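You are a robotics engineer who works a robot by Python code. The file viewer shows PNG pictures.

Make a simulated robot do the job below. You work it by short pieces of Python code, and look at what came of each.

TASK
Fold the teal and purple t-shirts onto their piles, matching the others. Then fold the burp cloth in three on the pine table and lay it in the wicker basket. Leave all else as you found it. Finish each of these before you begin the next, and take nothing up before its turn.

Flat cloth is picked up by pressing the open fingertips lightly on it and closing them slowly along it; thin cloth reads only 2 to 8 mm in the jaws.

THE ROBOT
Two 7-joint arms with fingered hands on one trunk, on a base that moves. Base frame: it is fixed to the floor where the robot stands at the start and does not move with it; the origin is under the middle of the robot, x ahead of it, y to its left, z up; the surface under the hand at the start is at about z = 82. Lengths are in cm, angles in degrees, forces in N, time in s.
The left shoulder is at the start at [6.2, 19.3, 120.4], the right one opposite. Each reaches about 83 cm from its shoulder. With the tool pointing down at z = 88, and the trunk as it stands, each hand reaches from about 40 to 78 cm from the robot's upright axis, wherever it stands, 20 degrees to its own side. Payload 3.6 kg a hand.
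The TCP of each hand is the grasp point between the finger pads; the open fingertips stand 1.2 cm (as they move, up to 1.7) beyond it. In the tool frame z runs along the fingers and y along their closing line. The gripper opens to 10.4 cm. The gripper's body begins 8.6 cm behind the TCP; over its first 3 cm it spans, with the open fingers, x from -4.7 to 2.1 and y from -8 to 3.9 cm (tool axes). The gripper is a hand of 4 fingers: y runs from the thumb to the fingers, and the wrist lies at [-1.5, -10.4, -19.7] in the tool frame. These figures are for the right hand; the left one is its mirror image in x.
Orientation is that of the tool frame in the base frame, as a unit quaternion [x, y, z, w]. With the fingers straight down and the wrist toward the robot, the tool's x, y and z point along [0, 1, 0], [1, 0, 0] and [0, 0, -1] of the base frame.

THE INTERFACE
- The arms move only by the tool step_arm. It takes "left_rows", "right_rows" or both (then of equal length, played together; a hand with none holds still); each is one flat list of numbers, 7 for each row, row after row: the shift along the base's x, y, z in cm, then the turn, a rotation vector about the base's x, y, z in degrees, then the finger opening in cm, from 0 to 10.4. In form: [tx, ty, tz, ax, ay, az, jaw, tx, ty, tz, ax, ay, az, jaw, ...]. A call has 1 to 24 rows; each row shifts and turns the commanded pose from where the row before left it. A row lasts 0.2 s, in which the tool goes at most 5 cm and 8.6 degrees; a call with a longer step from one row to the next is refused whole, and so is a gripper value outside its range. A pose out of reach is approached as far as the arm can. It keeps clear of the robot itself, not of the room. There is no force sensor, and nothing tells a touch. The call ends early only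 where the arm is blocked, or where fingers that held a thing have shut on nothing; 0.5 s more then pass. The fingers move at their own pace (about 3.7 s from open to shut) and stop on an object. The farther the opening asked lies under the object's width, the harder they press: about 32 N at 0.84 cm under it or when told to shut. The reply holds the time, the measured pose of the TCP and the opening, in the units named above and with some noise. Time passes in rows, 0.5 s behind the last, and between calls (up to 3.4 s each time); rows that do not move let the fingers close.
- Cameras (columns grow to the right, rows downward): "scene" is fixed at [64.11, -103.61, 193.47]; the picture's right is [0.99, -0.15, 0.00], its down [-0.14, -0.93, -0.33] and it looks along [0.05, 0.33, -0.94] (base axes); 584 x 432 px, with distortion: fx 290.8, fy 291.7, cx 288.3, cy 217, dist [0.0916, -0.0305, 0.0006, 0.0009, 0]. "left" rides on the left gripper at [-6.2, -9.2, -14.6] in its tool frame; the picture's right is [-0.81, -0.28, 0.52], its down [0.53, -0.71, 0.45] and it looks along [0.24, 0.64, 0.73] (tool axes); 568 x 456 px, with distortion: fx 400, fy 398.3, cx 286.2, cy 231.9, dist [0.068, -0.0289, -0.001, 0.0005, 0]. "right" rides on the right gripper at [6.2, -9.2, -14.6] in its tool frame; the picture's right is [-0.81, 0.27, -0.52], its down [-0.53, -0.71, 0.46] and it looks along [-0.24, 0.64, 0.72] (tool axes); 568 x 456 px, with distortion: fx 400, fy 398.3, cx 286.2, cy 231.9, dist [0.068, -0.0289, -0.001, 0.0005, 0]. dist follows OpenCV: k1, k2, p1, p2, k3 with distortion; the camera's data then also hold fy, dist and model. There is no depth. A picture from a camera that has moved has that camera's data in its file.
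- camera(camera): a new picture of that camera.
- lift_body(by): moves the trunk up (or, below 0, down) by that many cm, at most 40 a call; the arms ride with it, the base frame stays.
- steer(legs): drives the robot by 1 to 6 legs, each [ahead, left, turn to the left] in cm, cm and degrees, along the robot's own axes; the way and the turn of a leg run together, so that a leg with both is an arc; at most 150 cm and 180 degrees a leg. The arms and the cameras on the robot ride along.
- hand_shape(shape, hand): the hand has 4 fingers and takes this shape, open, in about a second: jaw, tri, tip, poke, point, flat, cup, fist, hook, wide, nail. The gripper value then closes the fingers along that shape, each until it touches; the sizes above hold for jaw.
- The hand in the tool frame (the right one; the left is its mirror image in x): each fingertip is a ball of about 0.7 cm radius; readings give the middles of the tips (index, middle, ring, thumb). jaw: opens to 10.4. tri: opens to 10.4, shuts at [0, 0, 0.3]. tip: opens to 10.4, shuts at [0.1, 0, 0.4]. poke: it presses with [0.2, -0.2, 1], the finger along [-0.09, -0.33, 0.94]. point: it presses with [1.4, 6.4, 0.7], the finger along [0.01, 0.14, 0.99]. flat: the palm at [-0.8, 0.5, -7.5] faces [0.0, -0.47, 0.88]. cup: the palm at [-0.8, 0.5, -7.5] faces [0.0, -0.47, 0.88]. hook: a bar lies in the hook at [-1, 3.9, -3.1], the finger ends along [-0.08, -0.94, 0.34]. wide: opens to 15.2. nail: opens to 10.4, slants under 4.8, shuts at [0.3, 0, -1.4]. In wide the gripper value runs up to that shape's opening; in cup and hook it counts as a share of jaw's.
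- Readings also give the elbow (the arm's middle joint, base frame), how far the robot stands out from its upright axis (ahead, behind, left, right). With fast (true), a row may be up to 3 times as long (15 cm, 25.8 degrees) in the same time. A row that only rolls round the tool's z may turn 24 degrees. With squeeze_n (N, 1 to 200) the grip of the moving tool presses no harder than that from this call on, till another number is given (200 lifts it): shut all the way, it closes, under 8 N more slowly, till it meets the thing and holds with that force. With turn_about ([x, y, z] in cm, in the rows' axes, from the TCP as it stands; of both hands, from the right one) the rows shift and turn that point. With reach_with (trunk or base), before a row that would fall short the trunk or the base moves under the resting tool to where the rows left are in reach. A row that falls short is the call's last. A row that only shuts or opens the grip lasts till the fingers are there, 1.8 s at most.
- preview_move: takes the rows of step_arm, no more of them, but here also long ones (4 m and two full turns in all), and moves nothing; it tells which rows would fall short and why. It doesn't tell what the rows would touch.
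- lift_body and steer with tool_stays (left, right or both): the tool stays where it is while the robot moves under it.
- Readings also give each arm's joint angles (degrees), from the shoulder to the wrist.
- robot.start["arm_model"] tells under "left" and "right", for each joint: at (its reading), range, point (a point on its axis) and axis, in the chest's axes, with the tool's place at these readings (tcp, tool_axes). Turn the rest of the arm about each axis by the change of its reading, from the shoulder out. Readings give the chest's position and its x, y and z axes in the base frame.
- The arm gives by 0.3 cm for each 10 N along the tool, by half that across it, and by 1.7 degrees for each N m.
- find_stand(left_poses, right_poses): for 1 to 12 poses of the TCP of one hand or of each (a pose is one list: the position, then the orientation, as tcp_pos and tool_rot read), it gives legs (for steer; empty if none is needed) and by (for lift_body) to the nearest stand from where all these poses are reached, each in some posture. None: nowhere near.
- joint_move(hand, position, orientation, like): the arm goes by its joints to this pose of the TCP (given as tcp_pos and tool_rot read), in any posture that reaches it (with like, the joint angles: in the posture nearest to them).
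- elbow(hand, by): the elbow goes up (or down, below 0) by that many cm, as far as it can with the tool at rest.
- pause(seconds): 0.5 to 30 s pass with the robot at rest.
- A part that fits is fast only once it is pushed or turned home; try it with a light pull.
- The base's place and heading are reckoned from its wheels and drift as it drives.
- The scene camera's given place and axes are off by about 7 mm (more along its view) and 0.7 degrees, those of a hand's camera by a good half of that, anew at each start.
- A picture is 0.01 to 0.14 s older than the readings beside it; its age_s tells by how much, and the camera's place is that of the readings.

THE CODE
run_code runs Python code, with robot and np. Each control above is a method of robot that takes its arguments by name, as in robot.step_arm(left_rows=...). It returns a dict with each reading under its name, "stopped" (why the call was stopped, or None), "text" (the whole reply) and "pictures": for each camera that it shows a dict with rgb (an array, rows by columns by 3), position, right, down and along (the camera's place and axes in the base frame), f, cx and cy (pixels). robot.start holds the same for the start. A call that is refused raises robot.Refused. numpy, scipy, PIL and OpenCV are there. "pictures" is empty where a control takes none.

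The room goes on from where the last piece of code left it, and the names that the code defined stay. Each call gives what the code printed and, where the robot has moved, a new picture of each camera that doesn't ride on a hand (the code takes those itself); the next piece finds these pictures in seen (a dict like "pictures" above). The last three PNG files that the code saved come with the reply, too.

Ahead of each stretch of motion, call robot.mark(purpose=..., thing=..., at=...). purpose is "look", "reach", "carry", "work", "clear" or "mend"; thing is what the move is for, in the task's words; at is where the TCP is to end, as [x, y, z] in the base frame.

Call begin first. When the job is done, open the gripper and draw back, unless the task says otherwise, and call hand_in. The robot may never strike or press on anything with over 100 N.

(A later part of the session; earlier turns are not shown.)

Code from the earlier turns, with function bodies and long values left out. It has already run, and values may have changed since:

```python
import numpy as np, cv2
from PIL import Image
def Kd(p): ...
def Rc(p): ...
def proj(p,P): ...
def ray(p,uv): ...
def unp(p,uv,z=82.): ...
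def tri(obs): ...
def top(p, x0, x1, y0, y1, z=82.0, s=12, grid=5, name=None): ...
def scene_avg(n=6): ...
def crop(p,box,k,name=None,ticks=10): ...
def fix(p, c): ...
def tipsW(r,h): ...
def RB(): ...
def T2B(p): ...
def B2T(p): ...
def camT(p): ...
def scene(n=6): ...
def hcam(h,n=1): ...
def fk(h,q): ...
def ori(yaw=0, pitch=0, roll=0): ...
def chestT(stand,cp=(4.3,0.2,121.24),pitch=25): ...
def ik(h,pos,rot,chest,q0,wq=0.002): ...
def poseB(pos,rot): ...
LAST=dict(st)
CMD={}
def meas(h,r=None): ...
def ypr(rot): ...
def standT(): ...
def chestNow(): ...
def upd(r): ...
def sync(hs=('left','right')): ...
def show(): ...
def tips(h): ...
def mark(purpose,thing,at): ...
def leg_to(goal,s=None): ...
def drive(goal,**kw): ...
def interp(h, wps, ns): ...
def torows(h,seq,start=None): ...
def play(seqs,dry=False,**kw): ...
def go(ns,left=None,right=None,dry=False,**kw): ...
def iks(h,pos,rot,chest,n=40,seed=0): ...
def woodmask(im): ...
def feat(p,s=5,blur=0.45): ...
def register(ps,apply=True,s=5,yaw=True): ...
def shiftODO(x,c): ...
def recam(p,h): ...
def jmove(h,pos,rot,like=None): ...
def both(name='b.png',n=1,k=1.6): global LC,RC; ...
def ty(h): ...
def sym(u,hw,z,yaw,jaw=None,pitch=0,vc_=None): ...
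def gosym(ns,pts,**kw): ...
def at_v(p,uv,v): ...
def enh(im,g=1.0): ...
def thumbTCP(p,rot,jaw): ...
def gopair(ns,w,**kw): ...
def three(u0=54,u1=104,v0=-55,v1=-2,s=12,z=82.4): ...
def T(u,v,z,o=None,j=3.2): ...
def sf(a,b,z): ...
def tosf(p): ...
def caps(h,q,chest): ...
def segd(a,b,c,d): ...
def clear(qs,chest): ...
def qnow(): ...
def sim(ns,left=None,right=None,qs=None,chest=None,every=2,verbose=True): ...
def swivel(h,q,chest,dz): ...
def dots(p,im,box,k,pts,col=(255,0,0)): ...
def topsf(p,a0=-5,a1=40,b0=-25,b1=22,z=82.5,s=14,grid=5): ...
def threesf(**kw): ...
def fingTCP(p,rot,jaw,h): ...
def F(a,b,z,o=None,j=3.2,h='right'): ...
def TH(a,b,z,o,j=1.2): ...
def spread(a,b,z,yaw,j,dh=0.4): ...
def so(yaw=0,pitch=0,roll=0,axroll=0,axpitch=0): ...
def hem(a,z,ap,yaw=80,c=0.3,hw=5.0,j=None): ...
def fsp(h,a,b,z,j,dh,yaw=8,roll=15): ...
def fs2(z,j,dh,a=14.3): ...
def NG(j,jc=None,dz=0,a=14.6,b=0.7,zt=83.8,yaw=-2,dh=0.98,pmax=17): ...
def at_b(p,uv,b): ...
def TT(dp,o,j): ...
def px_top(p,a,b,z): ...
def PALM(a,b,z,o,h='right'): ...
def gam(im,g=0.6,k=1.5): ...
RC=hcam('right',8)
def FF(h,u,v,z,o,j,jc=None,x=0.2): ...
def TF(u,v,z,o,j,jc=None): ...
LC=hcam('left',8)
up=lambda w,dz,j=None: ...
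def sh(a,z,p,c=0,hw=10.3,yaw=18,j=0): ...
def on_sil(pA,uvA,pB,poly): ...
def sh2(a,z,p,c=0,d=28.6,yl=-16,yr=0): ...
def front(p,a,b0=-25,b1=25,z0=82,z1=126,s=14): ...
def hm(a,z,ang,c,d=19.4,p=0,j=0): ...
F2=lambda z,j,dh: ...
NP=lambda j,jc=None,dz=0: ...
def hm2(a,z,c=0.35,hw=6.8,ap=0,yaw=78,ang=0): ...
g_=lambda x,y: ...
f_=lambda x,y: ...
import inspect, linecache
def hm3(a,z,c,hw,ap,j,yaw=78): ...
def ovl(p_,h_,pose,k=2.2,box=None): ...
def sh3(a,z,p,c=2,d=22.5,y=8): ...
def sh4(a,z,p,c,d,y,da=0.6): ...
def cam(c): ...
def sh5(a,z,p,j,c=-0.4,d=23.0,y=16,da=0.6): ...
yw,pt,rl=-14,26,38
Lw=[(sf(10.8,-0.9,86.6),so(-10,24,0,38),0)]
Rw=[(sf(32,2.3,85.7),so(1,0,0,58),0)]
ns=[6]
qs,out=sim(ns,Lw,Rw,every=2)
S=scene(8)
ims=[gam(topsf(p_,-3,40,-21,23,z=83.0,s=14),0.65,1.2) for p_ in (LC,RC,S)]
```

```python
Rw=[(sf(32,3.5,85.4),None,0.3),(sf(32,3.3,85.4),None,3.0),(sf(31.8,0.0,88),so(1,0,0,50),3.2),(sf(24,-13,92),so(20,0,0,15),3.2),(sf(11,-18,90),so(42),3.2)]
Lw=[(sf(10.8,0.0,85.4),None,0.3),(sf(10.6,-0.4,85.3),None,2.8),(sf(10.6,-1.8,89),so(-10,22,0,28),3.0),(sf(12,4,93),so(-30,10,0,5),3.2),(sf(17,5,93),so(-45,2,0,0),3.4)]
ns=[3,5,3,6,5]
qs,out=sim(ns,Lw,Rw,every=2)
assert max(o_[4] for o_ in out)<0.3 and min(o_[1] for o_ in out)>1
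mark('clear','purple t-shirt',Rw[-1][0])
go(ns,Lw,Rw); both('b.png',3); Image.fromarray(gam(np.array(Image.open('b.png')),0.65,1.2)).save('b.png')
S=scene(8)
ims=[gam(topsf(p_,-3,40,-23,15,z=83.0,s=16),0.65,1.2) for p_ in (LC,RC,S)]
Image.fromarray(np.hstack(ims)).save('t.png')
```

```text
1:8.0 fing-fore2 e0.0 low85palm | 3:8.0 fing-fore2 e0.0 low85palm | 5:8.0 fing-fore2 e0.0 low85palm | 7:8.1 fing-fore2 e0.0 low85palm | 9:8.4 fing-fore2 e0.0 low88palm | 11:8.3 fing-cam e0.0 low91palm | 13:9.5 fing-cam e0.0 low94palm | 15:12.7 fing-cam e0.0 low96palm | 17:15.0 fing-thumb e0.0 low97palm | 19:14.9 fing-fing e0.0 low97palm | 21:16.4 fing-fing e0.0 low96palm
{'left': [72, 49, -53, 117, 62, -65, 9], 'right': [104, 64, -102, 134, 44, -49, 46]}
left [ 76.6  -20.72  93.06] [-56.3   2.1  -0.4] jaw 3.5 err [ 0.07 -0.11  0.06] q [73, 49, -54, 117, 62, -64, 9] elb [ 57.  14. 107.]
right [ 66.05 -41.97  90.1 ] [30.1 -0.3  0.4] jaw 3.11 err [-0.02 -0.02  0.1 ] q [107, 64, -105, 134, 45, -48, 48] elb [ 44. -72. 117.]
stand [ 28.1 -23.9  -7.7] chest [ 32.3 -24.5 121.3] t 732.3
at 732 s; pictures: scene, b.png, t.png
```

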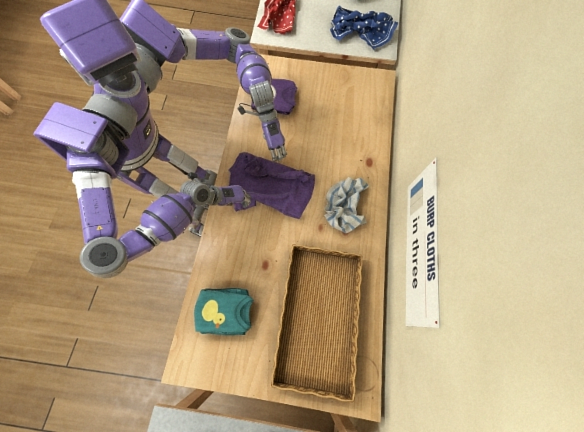

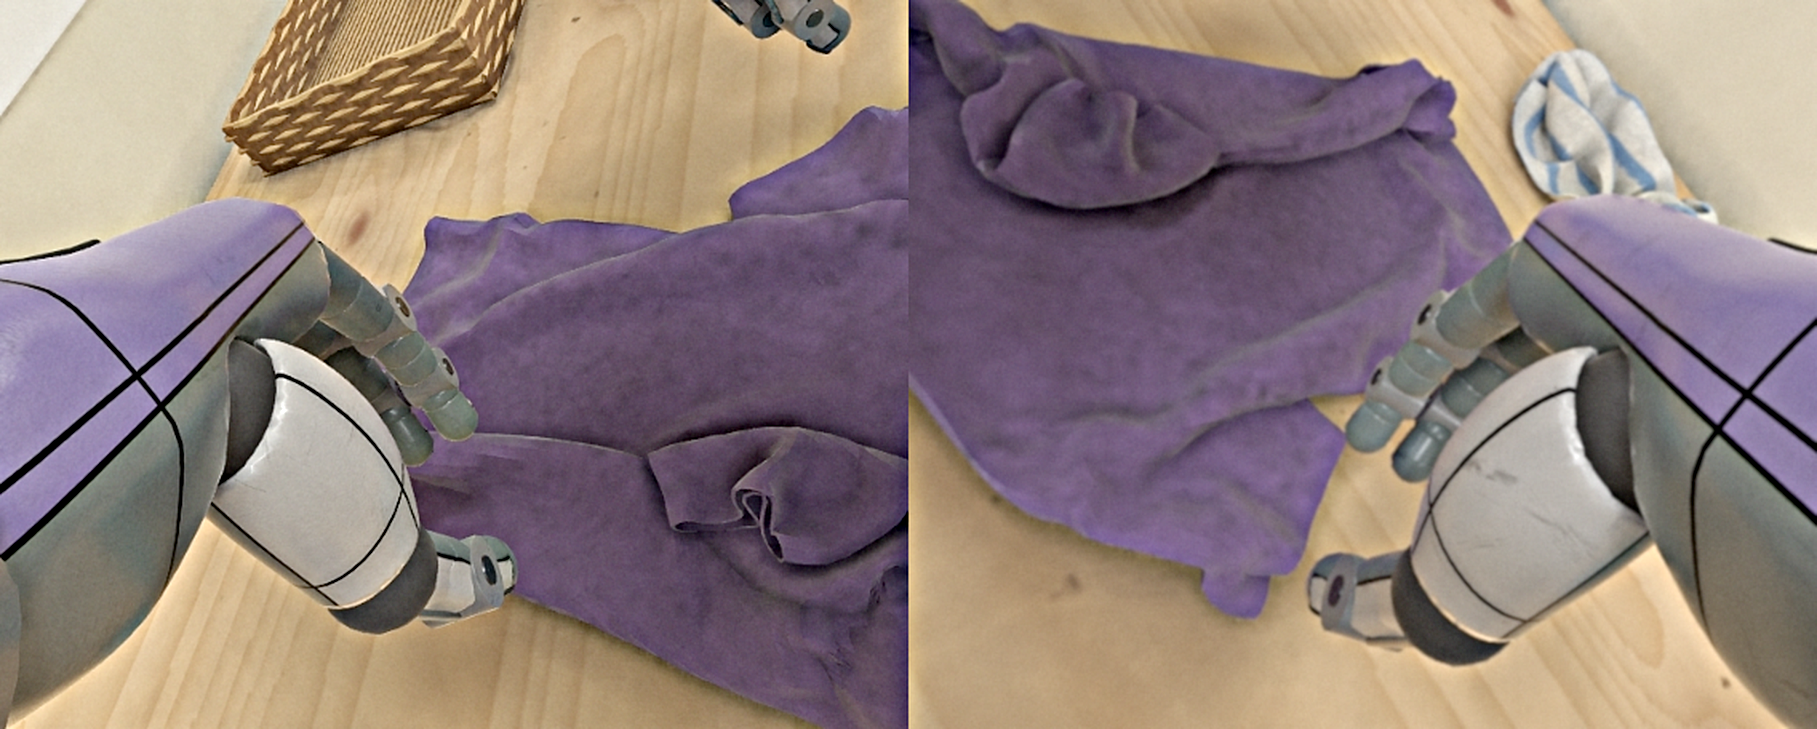

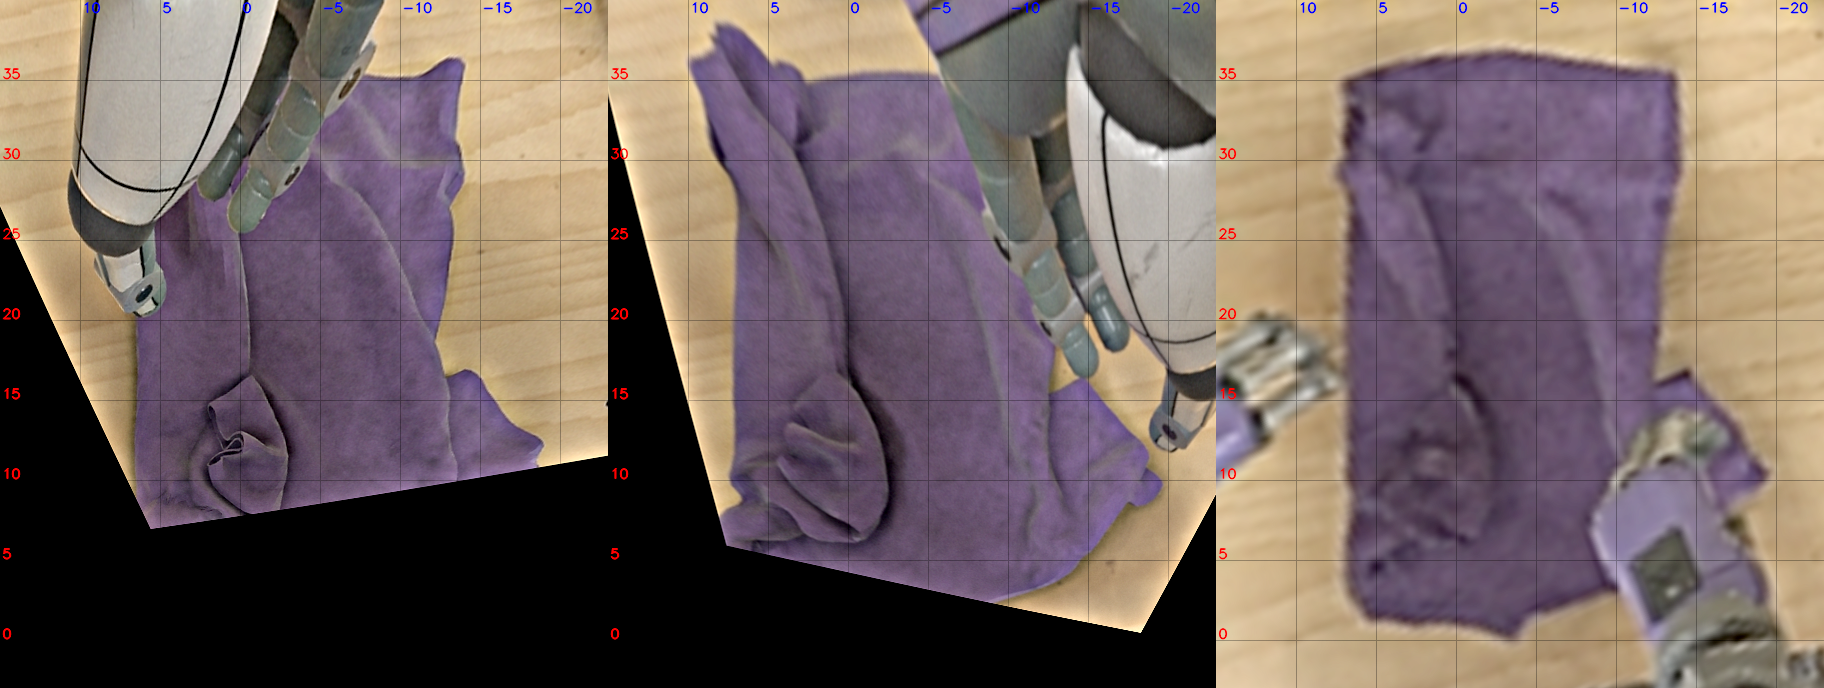

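```python
for nm,l_,r_ in [('cuff mid top',(740,487),(1128,97)),('cuff near',(783,560),(1062,80)),('armpit',(647,455),(1222,157))]:
    X,e=tri([(LC,g_(*l_)),(RC,f_(*r_))]); print(nm,tosf(X),round(X[2],1),e)
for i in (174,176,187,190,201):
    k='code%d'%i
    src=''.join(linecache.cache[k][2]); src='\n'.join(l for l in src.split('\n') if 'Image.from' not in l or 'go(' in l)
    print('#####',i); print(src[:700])
Image.fromarray(np.hstack([gam(crop(LC,(380,240,568,400),4.5),0.6,1.4),gam(crop(RC,(0,0,200,160),4.5),0.6,1.4)])).save('c.png')
```

```text
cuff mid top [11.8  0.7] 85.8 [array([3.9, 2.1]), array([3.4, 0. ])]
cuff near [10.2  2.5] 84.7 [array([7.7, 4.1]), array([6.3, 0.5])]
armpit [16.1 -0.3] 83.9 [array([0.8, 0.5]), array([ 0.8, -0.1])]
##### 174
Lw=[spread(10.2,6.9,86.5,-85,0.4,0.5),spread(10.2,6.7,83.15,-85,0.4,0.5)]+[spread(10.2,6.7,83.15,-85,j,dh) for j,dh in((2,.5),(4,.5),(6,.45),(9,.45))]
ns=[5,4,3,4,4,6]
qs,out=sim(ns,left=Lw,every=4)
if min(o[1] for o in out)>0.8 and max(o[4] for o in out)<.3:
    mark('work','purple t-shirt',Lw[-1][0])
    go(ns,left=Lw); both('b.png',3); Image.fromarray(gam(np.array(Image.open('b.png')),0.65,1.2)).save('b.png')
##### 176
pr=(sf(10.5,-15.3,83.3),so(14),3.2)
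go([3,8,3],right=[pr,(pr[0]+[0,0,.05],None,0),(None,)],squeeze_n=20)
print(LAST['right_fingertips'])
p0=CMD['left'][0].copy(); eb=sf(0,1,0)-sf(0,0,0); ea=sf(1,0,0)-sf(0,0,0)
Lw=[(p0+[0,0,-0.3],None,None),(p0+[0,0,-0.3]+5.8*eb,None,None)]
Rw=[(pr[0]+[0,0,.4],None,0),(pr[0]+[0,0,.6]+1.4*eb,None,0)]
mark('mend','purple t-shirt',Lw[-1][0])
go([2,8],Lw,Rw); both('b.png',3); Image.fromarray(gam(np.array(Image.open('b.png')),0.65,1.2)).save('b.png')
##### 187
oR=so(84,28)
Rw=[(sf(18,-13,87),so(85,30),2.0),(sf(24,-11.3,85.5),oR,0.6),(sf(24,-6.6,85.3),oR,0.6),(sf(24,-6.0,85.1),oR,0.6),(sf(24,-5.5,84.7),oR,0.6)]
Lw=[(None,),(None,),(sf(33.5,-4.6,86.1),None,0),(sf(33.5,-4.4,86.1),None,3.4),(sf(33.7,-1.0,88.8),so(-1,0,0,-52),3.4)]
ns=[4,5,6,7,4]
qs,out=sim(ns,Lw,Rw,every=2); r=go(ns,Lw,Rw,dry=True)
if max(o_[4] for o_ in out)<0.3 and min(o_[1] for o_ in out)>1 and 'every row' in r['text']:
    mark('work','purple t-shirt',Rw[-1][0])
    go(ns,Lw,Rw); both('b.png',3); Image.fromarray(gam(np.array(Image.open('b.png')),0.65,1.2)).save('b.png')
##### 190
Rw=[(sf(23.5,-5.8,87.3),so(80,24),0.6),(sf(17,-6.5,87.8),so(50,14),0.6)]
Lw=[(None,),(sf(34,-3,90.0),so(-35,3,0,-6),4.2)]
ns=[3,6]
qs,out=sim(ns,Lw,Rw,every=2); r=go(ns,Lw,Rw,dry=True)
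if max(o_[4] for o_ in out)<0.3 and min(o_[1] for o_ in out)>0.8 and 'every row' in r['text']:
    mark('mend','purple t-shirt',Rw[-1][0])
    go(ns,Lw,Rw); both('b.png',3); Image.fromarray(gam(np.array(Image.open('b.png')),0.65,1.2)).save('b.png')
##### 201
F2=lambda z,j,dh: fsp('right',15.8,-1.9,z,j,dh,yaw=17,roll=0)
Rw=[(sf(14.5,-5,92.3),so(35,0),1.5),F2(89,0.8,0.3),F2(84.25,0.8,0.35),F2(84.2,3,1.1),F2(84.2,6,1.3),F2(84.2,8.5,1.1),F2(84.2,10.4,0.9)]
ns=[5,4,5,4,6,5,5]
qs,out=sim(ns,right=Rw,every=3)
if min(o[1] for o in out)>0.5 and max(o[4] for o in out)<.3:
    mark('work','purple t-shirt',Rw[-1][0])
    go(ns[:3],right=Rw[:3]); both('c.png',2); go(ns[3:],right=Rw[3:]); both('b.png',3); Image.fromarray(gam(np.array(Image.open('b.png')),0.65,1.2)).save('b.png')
at 732 s; pictures: c.png
```

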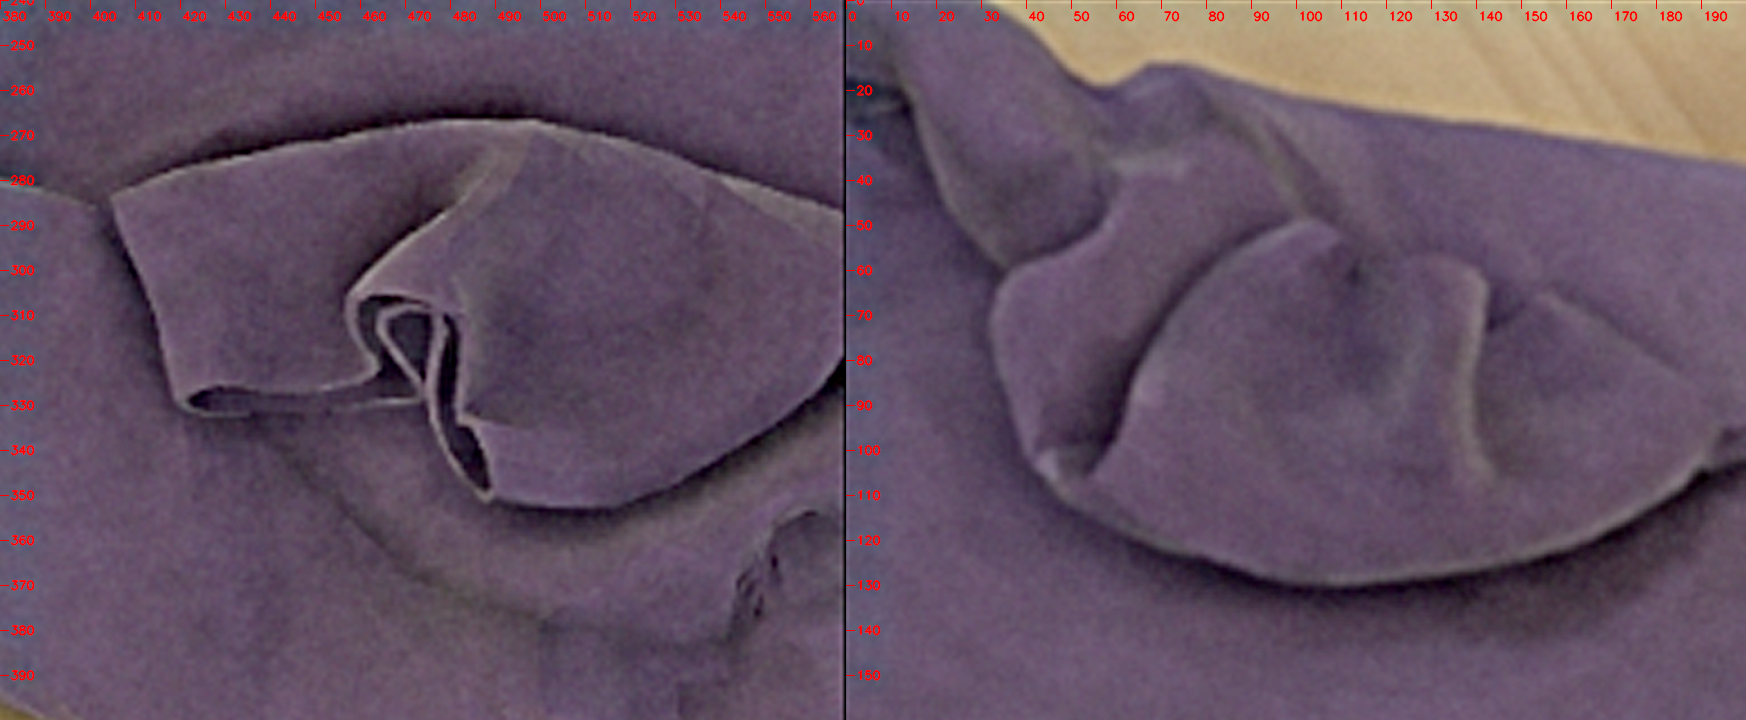

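```python
def hk(a,b,z,j=6.5,dh=1.7,yaw=85): return fsp('right',a,b,z,j,dh,yaw=yaw,roll=0)
for aL,yL in((21,-85),(23,-75),(24,-90),(25,-70)):
    pin=(sf(aL,3.4,83.6),so(yL,6),1.0)
    Rw=[hk(12,0,90.5),hk(12,4.3,87),hk(12,4.3,84.3),hk(12,-1,84.3),hk(11.6,-7.8,84.0),hk(11.2,-9.5,87.5)]
    Lw=[(pin[0]+[0,2,6],pin[1],1.5),up(pin,2.5),pin,(None,),(None,),up(pin,4)]
    ns=[6,4,3,5,5,3]
    print(aL,yL); qs,out=sim(ns,Lw,Rw,every=2)
```

```text
21 -85
1:10.4 fing-fing e0.0 low97palm | 3:6.5 fing-fing e0.0 low96palm | 5:4.9 fing-fing e0.0 low95palm | 7:3.8 palm-fing e0.0 low93palm | 9:3.4 palm-fing e0.0 low91palm | 11:3.4 palm-fing e0.0 low89palm | 13:3.5 palm-fing e0.0 low89palm | 15:4.0 palm-fing e0.0 low89palm | 17:4.9 fing-fing e0.0 low89palm | 19:6.0 fing-fing e0.0 low89palm | 21:7.8 fing-fing e0.0 low89palm | 23:9.1 fing-fing e0.0 low90palm | 25:9.9 fing-fing e0.0 low93palm
{'left': [75, 35, -53, 83, 92, -71, -57], 'right': [112, 46, -107, 119, 83, -50, -9]}
23 -75
1:11.1 fing-fing e0.0 low97palm | 3:8.1 fing-fing e0.0 low96palm | 5:6.9 palm-fing e0.0 low95palm | 7:5.3 palm-fing e0.0 low93palm | 9:4.0 cam-fing e0.0 low91palm | 11:4.1 cam-fing e0.0 low89palm | 13:4.4 cam-fing e0.0 low89palm | 15:5.5 palm-fing e0.0 low89palm | 17:6.7 palm-fing e0.0 low89palm | 19:8.2 fing-fing e0.0 low89palm | 21:9.7 fing-fing e0.0 low89palm | 23:10.9 fing-fing e0.0 low90palm | 25:11.7 fing-fing e0.0 low93palm
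{'left': [75, 35, -53, 84, 88, -65, -48], 'right': [112, 46, -107, 119, 83, -50, -9]}
24 -90
1:11.3 fing-fing e0.0 low97palm | 3:8.5 fing-fing e0.0 low96palm | 5:7.6 fing-fing e0.0 low95palm | 7:6.9 palm-fing e0.0 low93palm | 9:6.4 palm-palm e0.0 low91palm | 11:6.4 palm-palm e0.0 low89palm | 13:6.5 palm-palm e0.0 low89palm | 15:7.1 fing-palm e0.0 low89palm | 17:7.7 fing-fing e0.0 low89palm | 19:8.6 fing-fing e0.0 low89palm | 21:10.1 fing-fing e0.0 low89palm | 23:11.2 fing-fing e0.0 low90palm | 25:12.0 fing-fing e0.0 low93palm
{'left': [79, 28, -52, 69, 94, -77, -68], 'right': [112, 46, -107, 119, 83, -50, -9]}
25 -70
1:11.8 fing-fing e0.0 low97palm | 3:9.7 fing-fing e0.0 low96palm | 5:8.4 palm-fing e0.0 low95palm | 7:5.4 cam-fing e0.0 low93palm | 9:3.8 cam-fing e0.0 low91palm | 11:3.9 cam-fing e0.0 low89palm | 13:4.2 cam-fing e0.0 low89palm | 15:6.0 cam-fing e0.0 low89palm | 17:8.3 palm-fing e0.0 low89palm | 19:9.8 palm-fing e0.0 low89palm | 21:11.6 fing-fing e0.0 low89palm | 23:12.7 fing-fing e0.0 low90palm | 25:13.5 fing-fing e0.0 low93palm
{'left': [76, 34, -53, 81, 85, -63, -44], 'right': [112, 46, -107, 119, 83, -50, -9]}
at 732 s; pictures: none, as the robot has not moved
```

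```python
pin=(sf(22,3.4,83.6),so(-80,3),1.0)
Rw=[hk(12,0,90.5),hk(12,4.2,87),hk(12,4.2,84.3)]
Lw=[(pin[0]+[0,2,6],pin[1],1.5),up(pin,2.5),pin]
ns=[7,4,3]
qs,out=sim(ns,Lw,Rw,every=2)
assert max(o_[4] for o_ in out)<0.3 and min(o_[1] for o_ in out)>1
mark('work','purple t-shirt',hk(11.6,-7.8,84.0)[0])
go(ns,Lw,Rw); both('b.png',3); Image.fromarray(gam(np.array(Image.open('b.png')),0.65,1.2)).save('b.png')
for h_ in CMD: print([np.r_[tosf(t),round(t[2],1)].tolist() for t in tips(h_)])
```

```text
1:11.5 fing-fing e0.0 low97palm | 3:8.1 fing-fing e0.0 low97palm | 5:6.3 fing-fing e0.0 low96palm | 7:5.2 palm-fing e0.0 low94palm | 9:4.3 palm-fing e0.0 low92palm | 11:4.2 palm-palm e0.0 low91palm | 13:4.1 palm-palm e0.0 low89palm
{'left': [74, 33, -56, 79, 87, -66, -55], 'right': [107, 20, -106, 102, 77, -49, 4]}
left [ 81.15 -23.31  83.7 ] [-91.3   2.8  -0.3] jaw 0.72 err [ 0.03 -0.13  0.1 ] q [75, 33, -57, 79, 88, -66, -54] elb [ 61.   6. 104.]
right [ 69.36 -23.66  85.6 ] [ 73.4 -12.2  -0. ] jaw 6.44 err [0.   0.02 0.08] q [111, 19, -110, 102, 79, -46, 5] elb [ 60. -56. 117.]
stand [ 28.1 -23.9  -7.7] chest [ 32.3 -24.5 121.2] t 735.5
[[21.7, 2.1, 83.3], [23.3, 2.2, 83.3], [25.0, 2.5, 83.7], [21.8, 4.4, 83.3]]
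[[10.3, 4.4, 84.4], [12.0, 4.2, 84.4], [13.7, 4.2, 84.6], [10.2, -3.4, 86.1]]
at 736 s; pictures: scene, b.png
```

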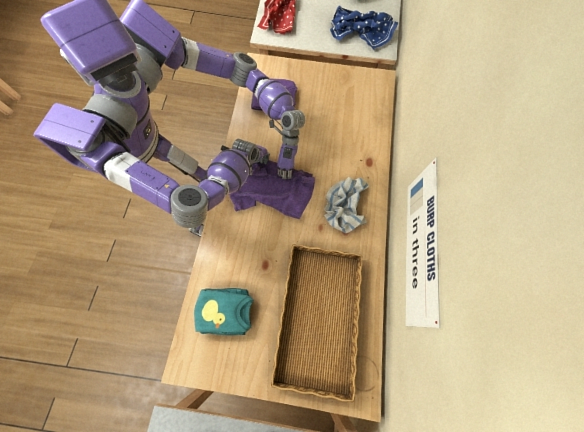

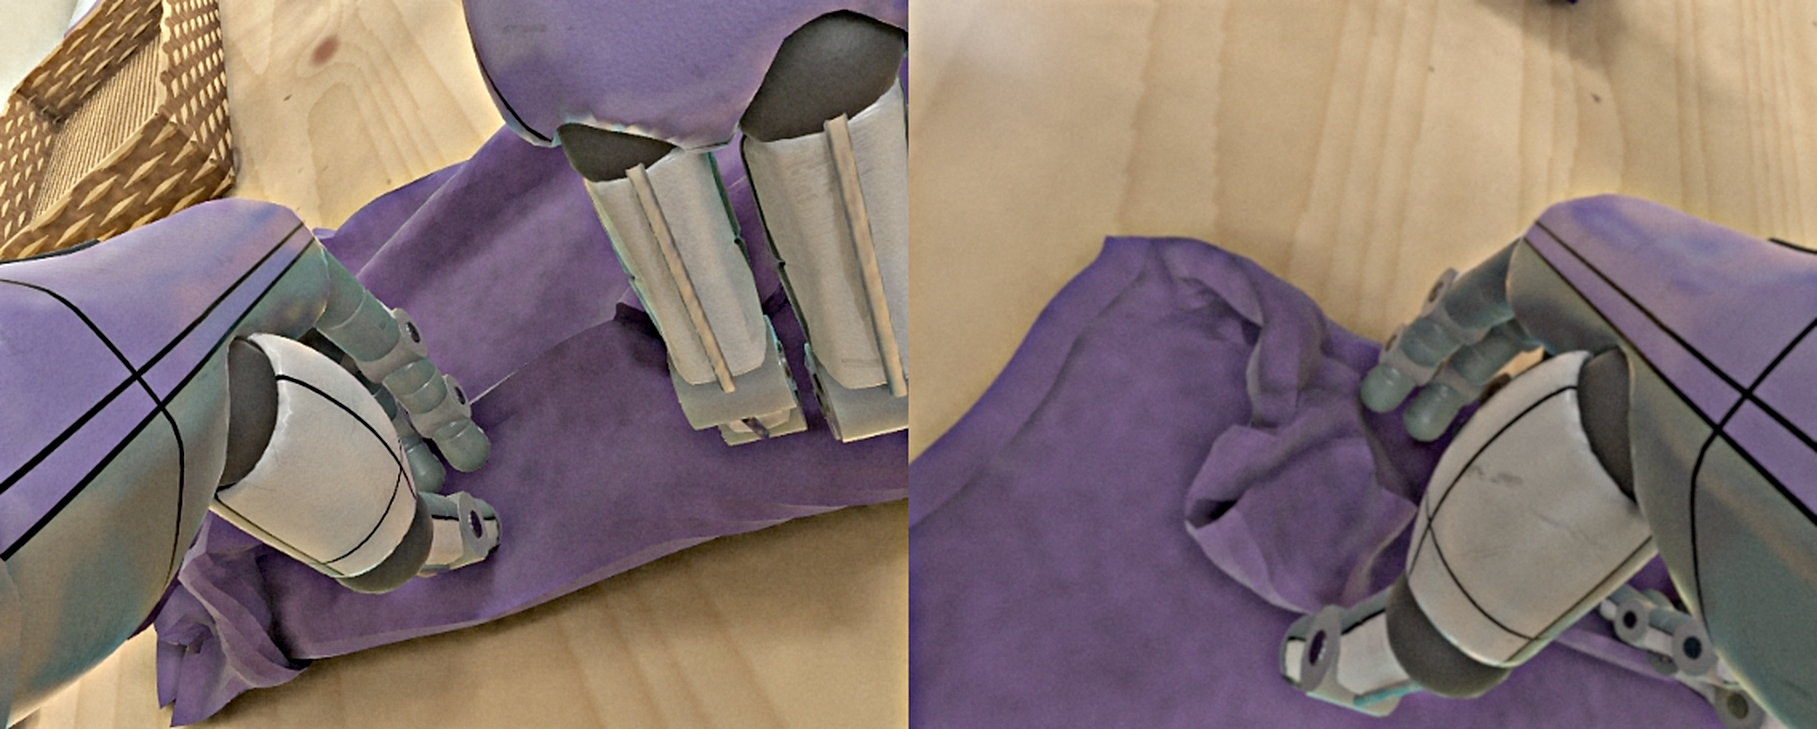

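```python
Rw=[hk(12,3.0,84.05),hk(11.8,-1.5,84.1),hk(11.4,-7.6,83.85),hk(11.0,-10.5,88)]
ns=[2,4,5,4]
qs,out=sim(ns,right=Rw,every=3)
assert max(o_[4] for o_ in out)<0.3 and min(o_[1] for o_ in out)>1
go(ns,right=Rw); both('b.png',3); Image.fromarray(gam(np.array(Image.open('b.png')),0.65,1.2)).save('b.png')
S=scene(8)
ims=[gam(topsf(p_,-3,40,-23,15,z=83.0,s=16),0.65,1.2) for p_ in (LC,RC,S)]
Image.fromarray(np.hstack(ims)).save('t.png')
```

```text
2:4.7 palm-fing e0.0 low91palm | 5:6.3 palm-fing e0.0 low91palm | 8:8.0 fing-fing e0.0 low91palm | 11:9.9 fing-fing e0.0 low91palm | 14:12.0 fing-fing e0.0 low95palm
{'left': [75, 33, -57, 79, 88, -66, -54], 'right': [118, 47, -113, 120, 85, -47, -9]}
left [ 81.14 -23.28  83.66] [-91.3   2.8  -0.3] jaw 0.96 err [ 0.02 -0.11  0.06] q [75, 33, -57, 79, 88, -66, -54] elb [ 60.   6. 104.]
right [ 65.43 -37.93  89.35] [ 73.4 -12.2  -0. ] jaw 6.45 err [-0.01 -0.05  0.13] q [118, 47, -113, 120, 85, -47, -9] elb [ 52. -68. 120.]
stand [ 28.1 -23.9  -7.7] chest [ 32.2 -24.5 121.3] t 739.2
at 739 s; pictures: scene, b.png, t.png
```

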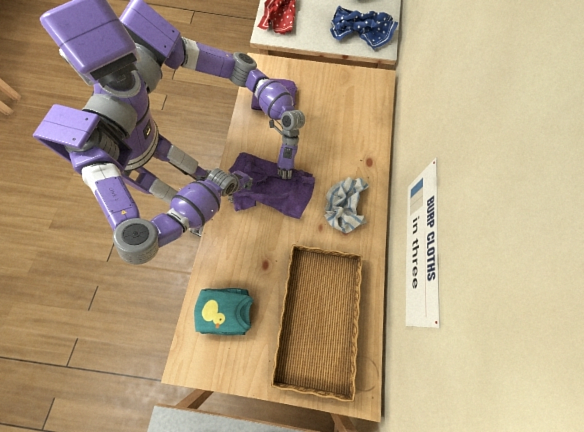

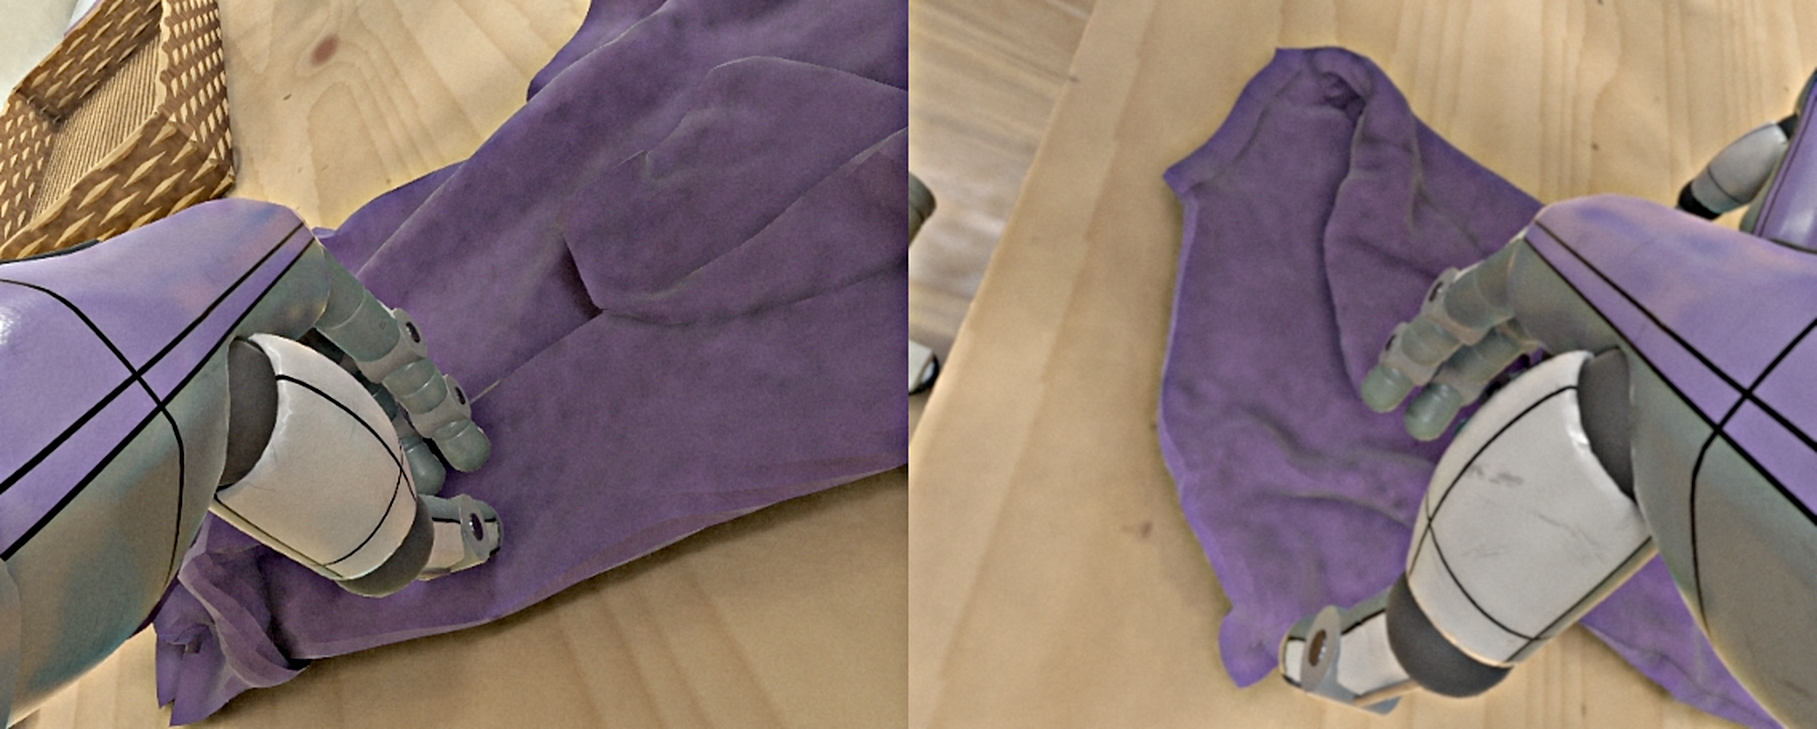

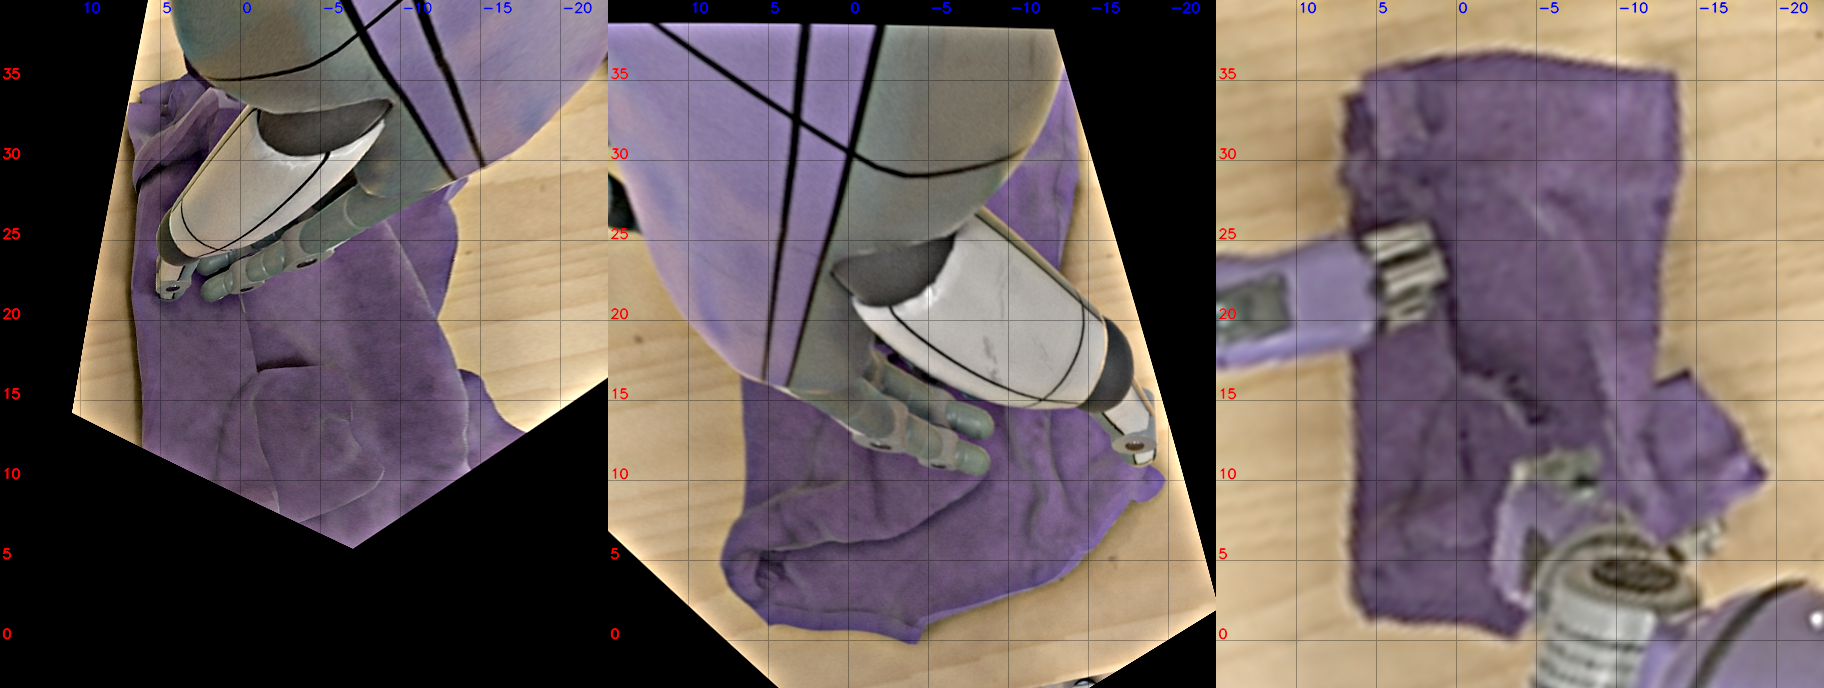

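```python
pl=(sf(32.0,-12.0,83.03),so(-2,0,0,0),3.6); pr=(sf(12.0,-16.4,83.05),so(36),3.2)
Lw=[(pin[0]+[0.5,0,4.5],so(-70,3),2.0),(sf(29,-6,89),so(-30),3.4),up(pl,3.5),up(pl,1.9)]
Rw=[(sf(11.2,-15.5,88.5),so(70,-8),5.0),(sf(11.8,-16.3,87.5),so(45,-2),3.4),up(pr,3.2),up(pr,2.6)]
ns=[3,6,4,2]
qs,out=sim(ns+[3],Lw+[pl],Rw+[pr],every=2)
assert max(o_[4] for o_ in out)<0.2 and min(o_[1] for o_ in out)>1
mark('reach','purple t-shirt',pr[0])
go(ns,Lw,Rw); both('b.png',3); S=scene(8)
Image.fromarray(np.hstack([ovl(LC,'left',pl,box=(150,130,568,456)),ovl(RC,'right',pr,box=(0,130,418,456))])).save('a.png')
ims=[gam(topsf(p_,-3,40,-23,15,z=82.7,s=16),0.65,1.2) for p_ in (LC,RC,S)]
Image.fromarray(np.hstack(ims)).save('t.png')
```

```text
1:11.9 fing-fing e0.0 low93palm | 3:12.8 fing-fing e0.0 low94palm | 5:12.8 palm-fing e0.0 low94palm | 7:9.1 cam-fing e0.0 low93palm | 9:6.0 cam-fing e0.0 low93palm | 11:5.4 cam-fing e0.0 low92palm | 13:5.6 cam-palm e0.0 low91palm | 15:5.3 cam-fing e0.0 low90palm | 17:5.7 cam-palm e0.0 low88palm
{'left': [78, -1, -62, 62, 17, -69, 51], 'right': [94, 56, -104, 126, 27, -49, 60]}
left [ 87.93 -40.33  85.03] [-13.4  -0.3  -0.3] jaw 3.39 err [ 0.08 -0.07  0.1 ] q [82, 0, -65, 64, 21, -71, 53] elb [ 63. -12. 104.]
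right [ 67.42 -40.55  85.79] [24.2  0.   0.2] jaw 3.15 err [0.05 0.03 0.14] q [99, 58, -105, 130, 32, -51, 60] elb [ 46. -71. 114.]
stand [ 28.1 -23.9  -7.7] chest [ 32.3 -24.5 121.2] t 742.7
at 743 s; pictures: scene, b.png, a.png, t.png
```

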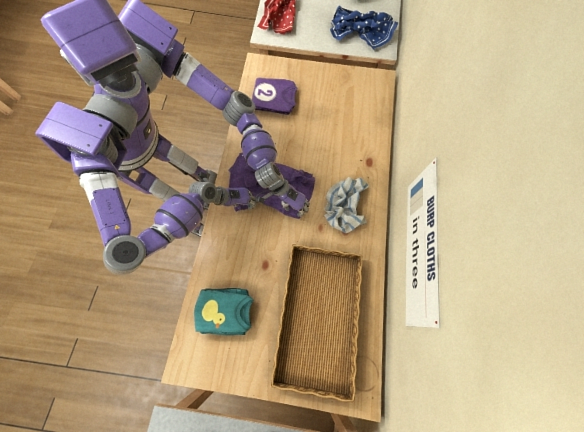

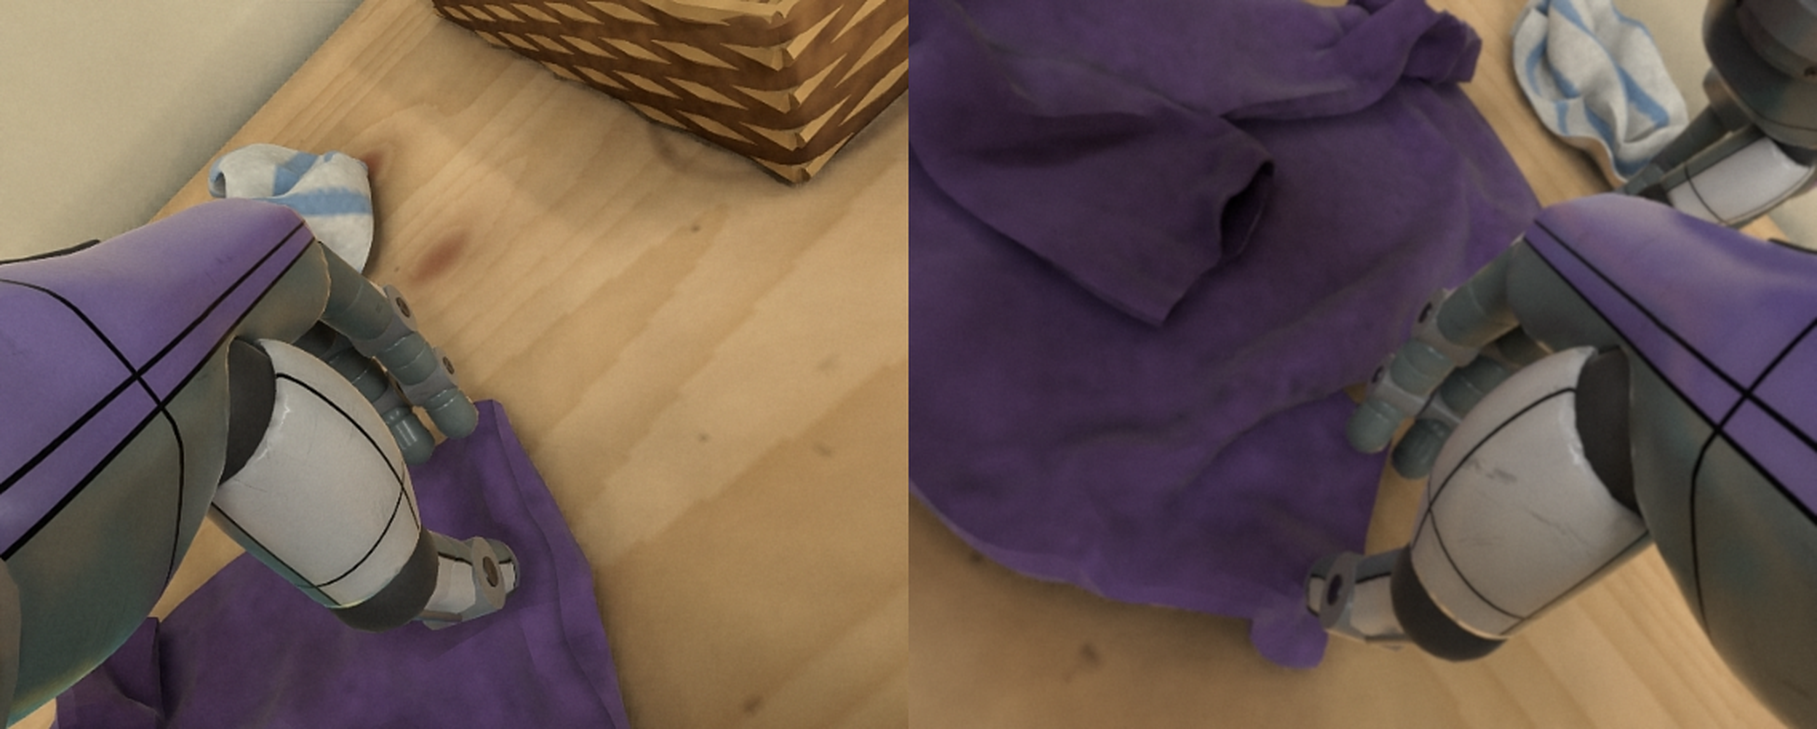

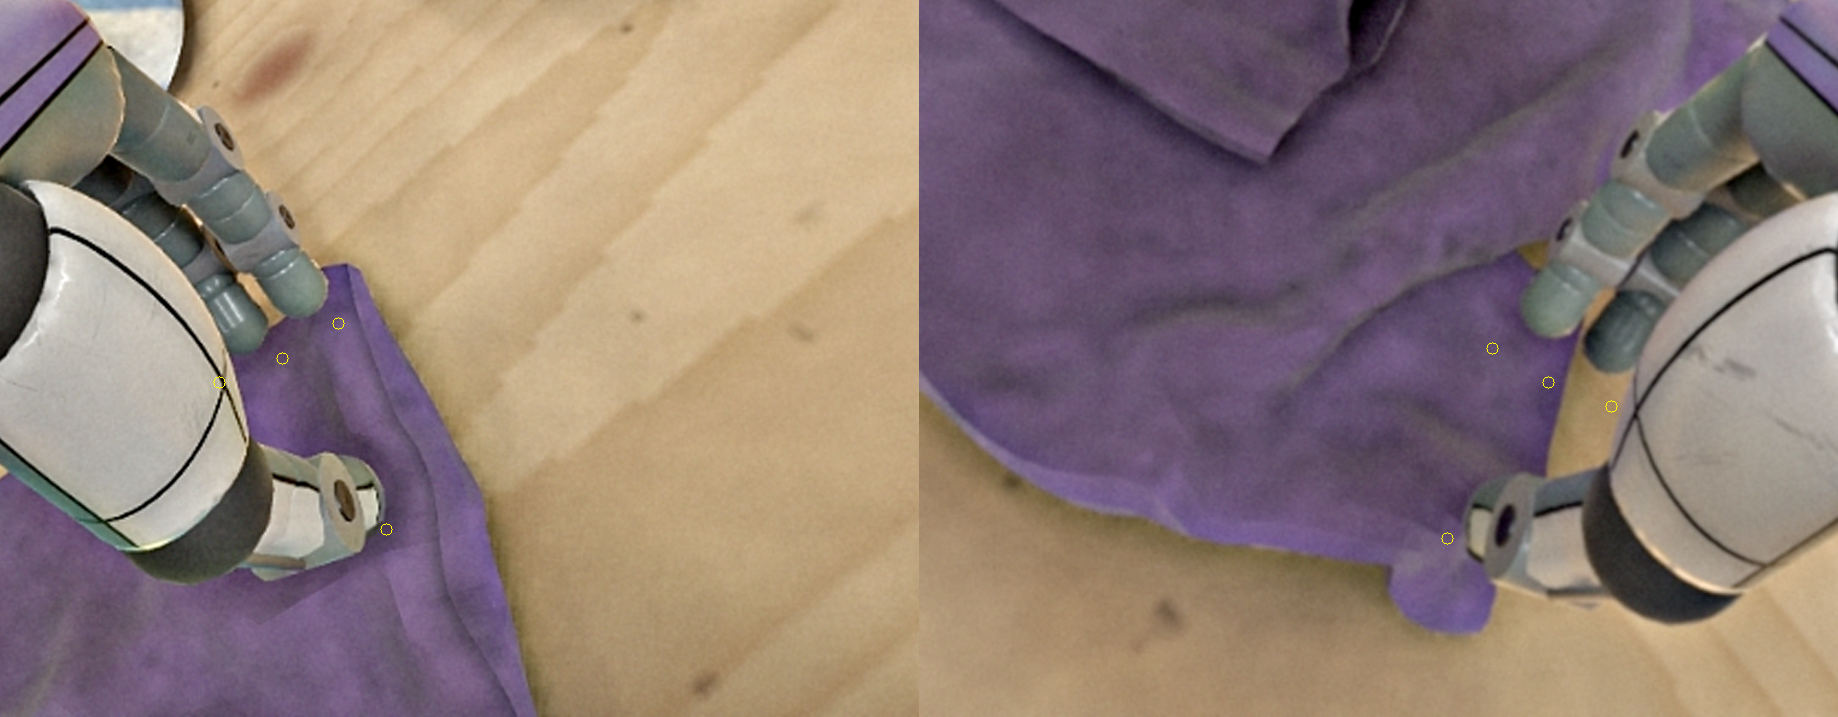

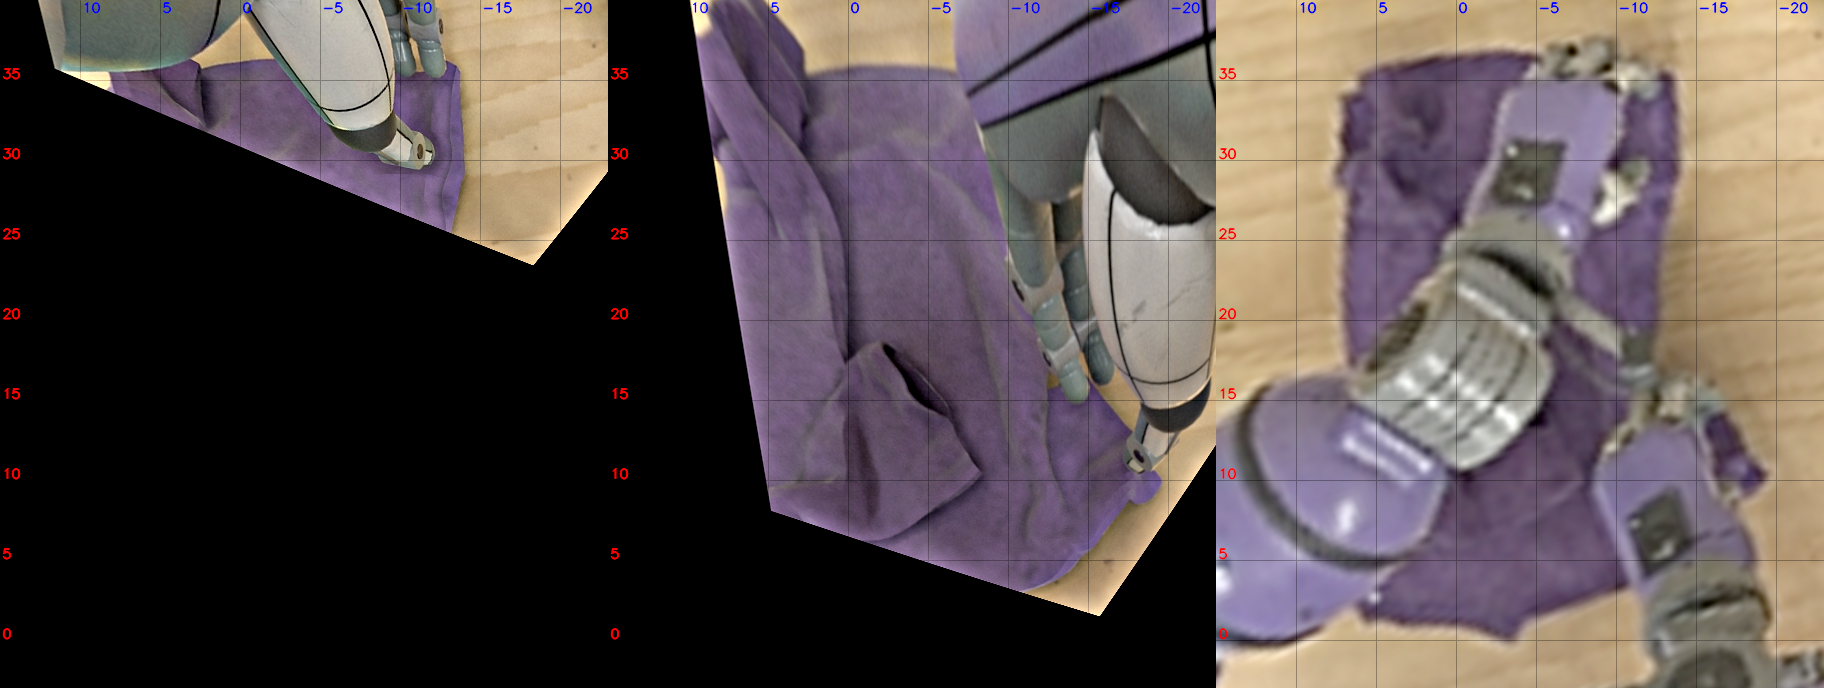

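```python
pl=(sf(31.9,-12.2,83.03),so(1,0,0,0),3.6); pr=(sf(12.1,-16.4,83.05),so(36),3.2)
go([4,9,3],left=[pl,(pl[0]+[0,0,.06],None,0),(None,)],right=[pr,(pr[0]+[0,0,.06],None,0),(None,)],squeeze_n=20)
print(LAST['left_fingertips'],LAST['right_fingertips'])
Rw=[(sf(11.3,-15.6,88.0),so(28,10,0,-4),0)]; Lw=[(sf(32.0,-11.6,85.2),so(0,0,0,-14),0)]
mark('work','purple t-shirt',sf(11,-4,87))
go([5],Lw,Rw); both('b.png',3); Image.fromarray(gam(np.array(Image.open('b.png')),0.65,1.2)).save('b.png')
print(LAST['left_fingertips'],LAST['right_fingertips'])
Rw=[(sf(11,-13.0,90.2),so(22,12,0,-12),0),(sf(11,-8.6,90.6),so(19,22,0,-28),0),(sf(11,-4.6,88.2),so(17,28,0,-40),0)]
Lw=[(sf(32,-10.3,85.9),so(0,0,0,-28),0),(sf(32,-8.0,86.2),so(-1,0,0,-44),0),(sf(32,-5.4,85.9),so(-1,0,0,-57),0)]
ns=[3,4,4]
qs,out=sim(ns,Lw,Rw,every=2)
```

```text
left [ 87.76 -40.6   83.32] [-10.3   0.1  -0.6] jaw 0.55 err [ 0.05 -0.17  0.23] q [80, -2, -65, 61, 18, -70, 56] elb [ 62. -13. 104.]
right [ 67.49 -40.6   83.27] [24.2  0.1  0.1] jaw 0.94 err [0.02 0.01 0.16] q [96, 56, -107, 126, 27, -49, 62] elb [ 47. -70. 113.]
stand [ 28.1 -23.9  -7.7] chest [ 32.2 -24.5 121.3] t 747.0
[[-0.59, 1.08, 0.39], [1.12, 0.77, 0.29], [2.72, 0.49, 0.07], [-0.06, -0.36, 0.09]] [[0.63, 1.22, 0.41], [-1.09, 1.17, 0.31], [-2.8, 0.72, 0.03], [0.23, -0.27, 0.02]]
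left [ 88.04 -39.89  85.26] [-11.3  -0.2 -14.2] jaw 0.38 err [ 0.11 -0.02  0.06] q [77, 6, -58, 70, 25, -64, 55] elb [ 62.  -8. 102.]
right [ 66.85 -39.66  88.13] [17.   8.  -3.3] jaw 0.85 err [ 0.01 -0.    0.13] q [93, 57, -101, 138, 15, -64, 74] elb [ 46. -71. 113.]
stand [ 28.1 -23.9  -7.7] chest [ 32.3 -24.5 121.3] t 748.7
[[-0.41, 1.0, 0.35], [1.02, 0.79, 0.27], [2.75, 0.37, 0.1], [-0.07, -0.44, 0.15]] [[0.56, 1.2, 0.37], [-1.09, 1.17, 0.31], [-2.8, 0.72, 0.03], [0.16, -0.25, 0.0]]
0:5.9 cam-fing e0.0 low90palm | 2:6.2 cam-fing e0.0 low90palm | 4:6.8 cam-fing e0.0 low89palm | 6:7.3 cam-fing e0.0 low88palm | 8:7.8 cam-fing e0.0 low87palm | 10:7.6 fore-fing e0.0 low86palm
{'left': [62, 18, -38, 68, 78, -36, 18], 'right': [95, 9, -112, 120, 9, -115, 74]}
at 749 s; pictures: scene, b.png
```

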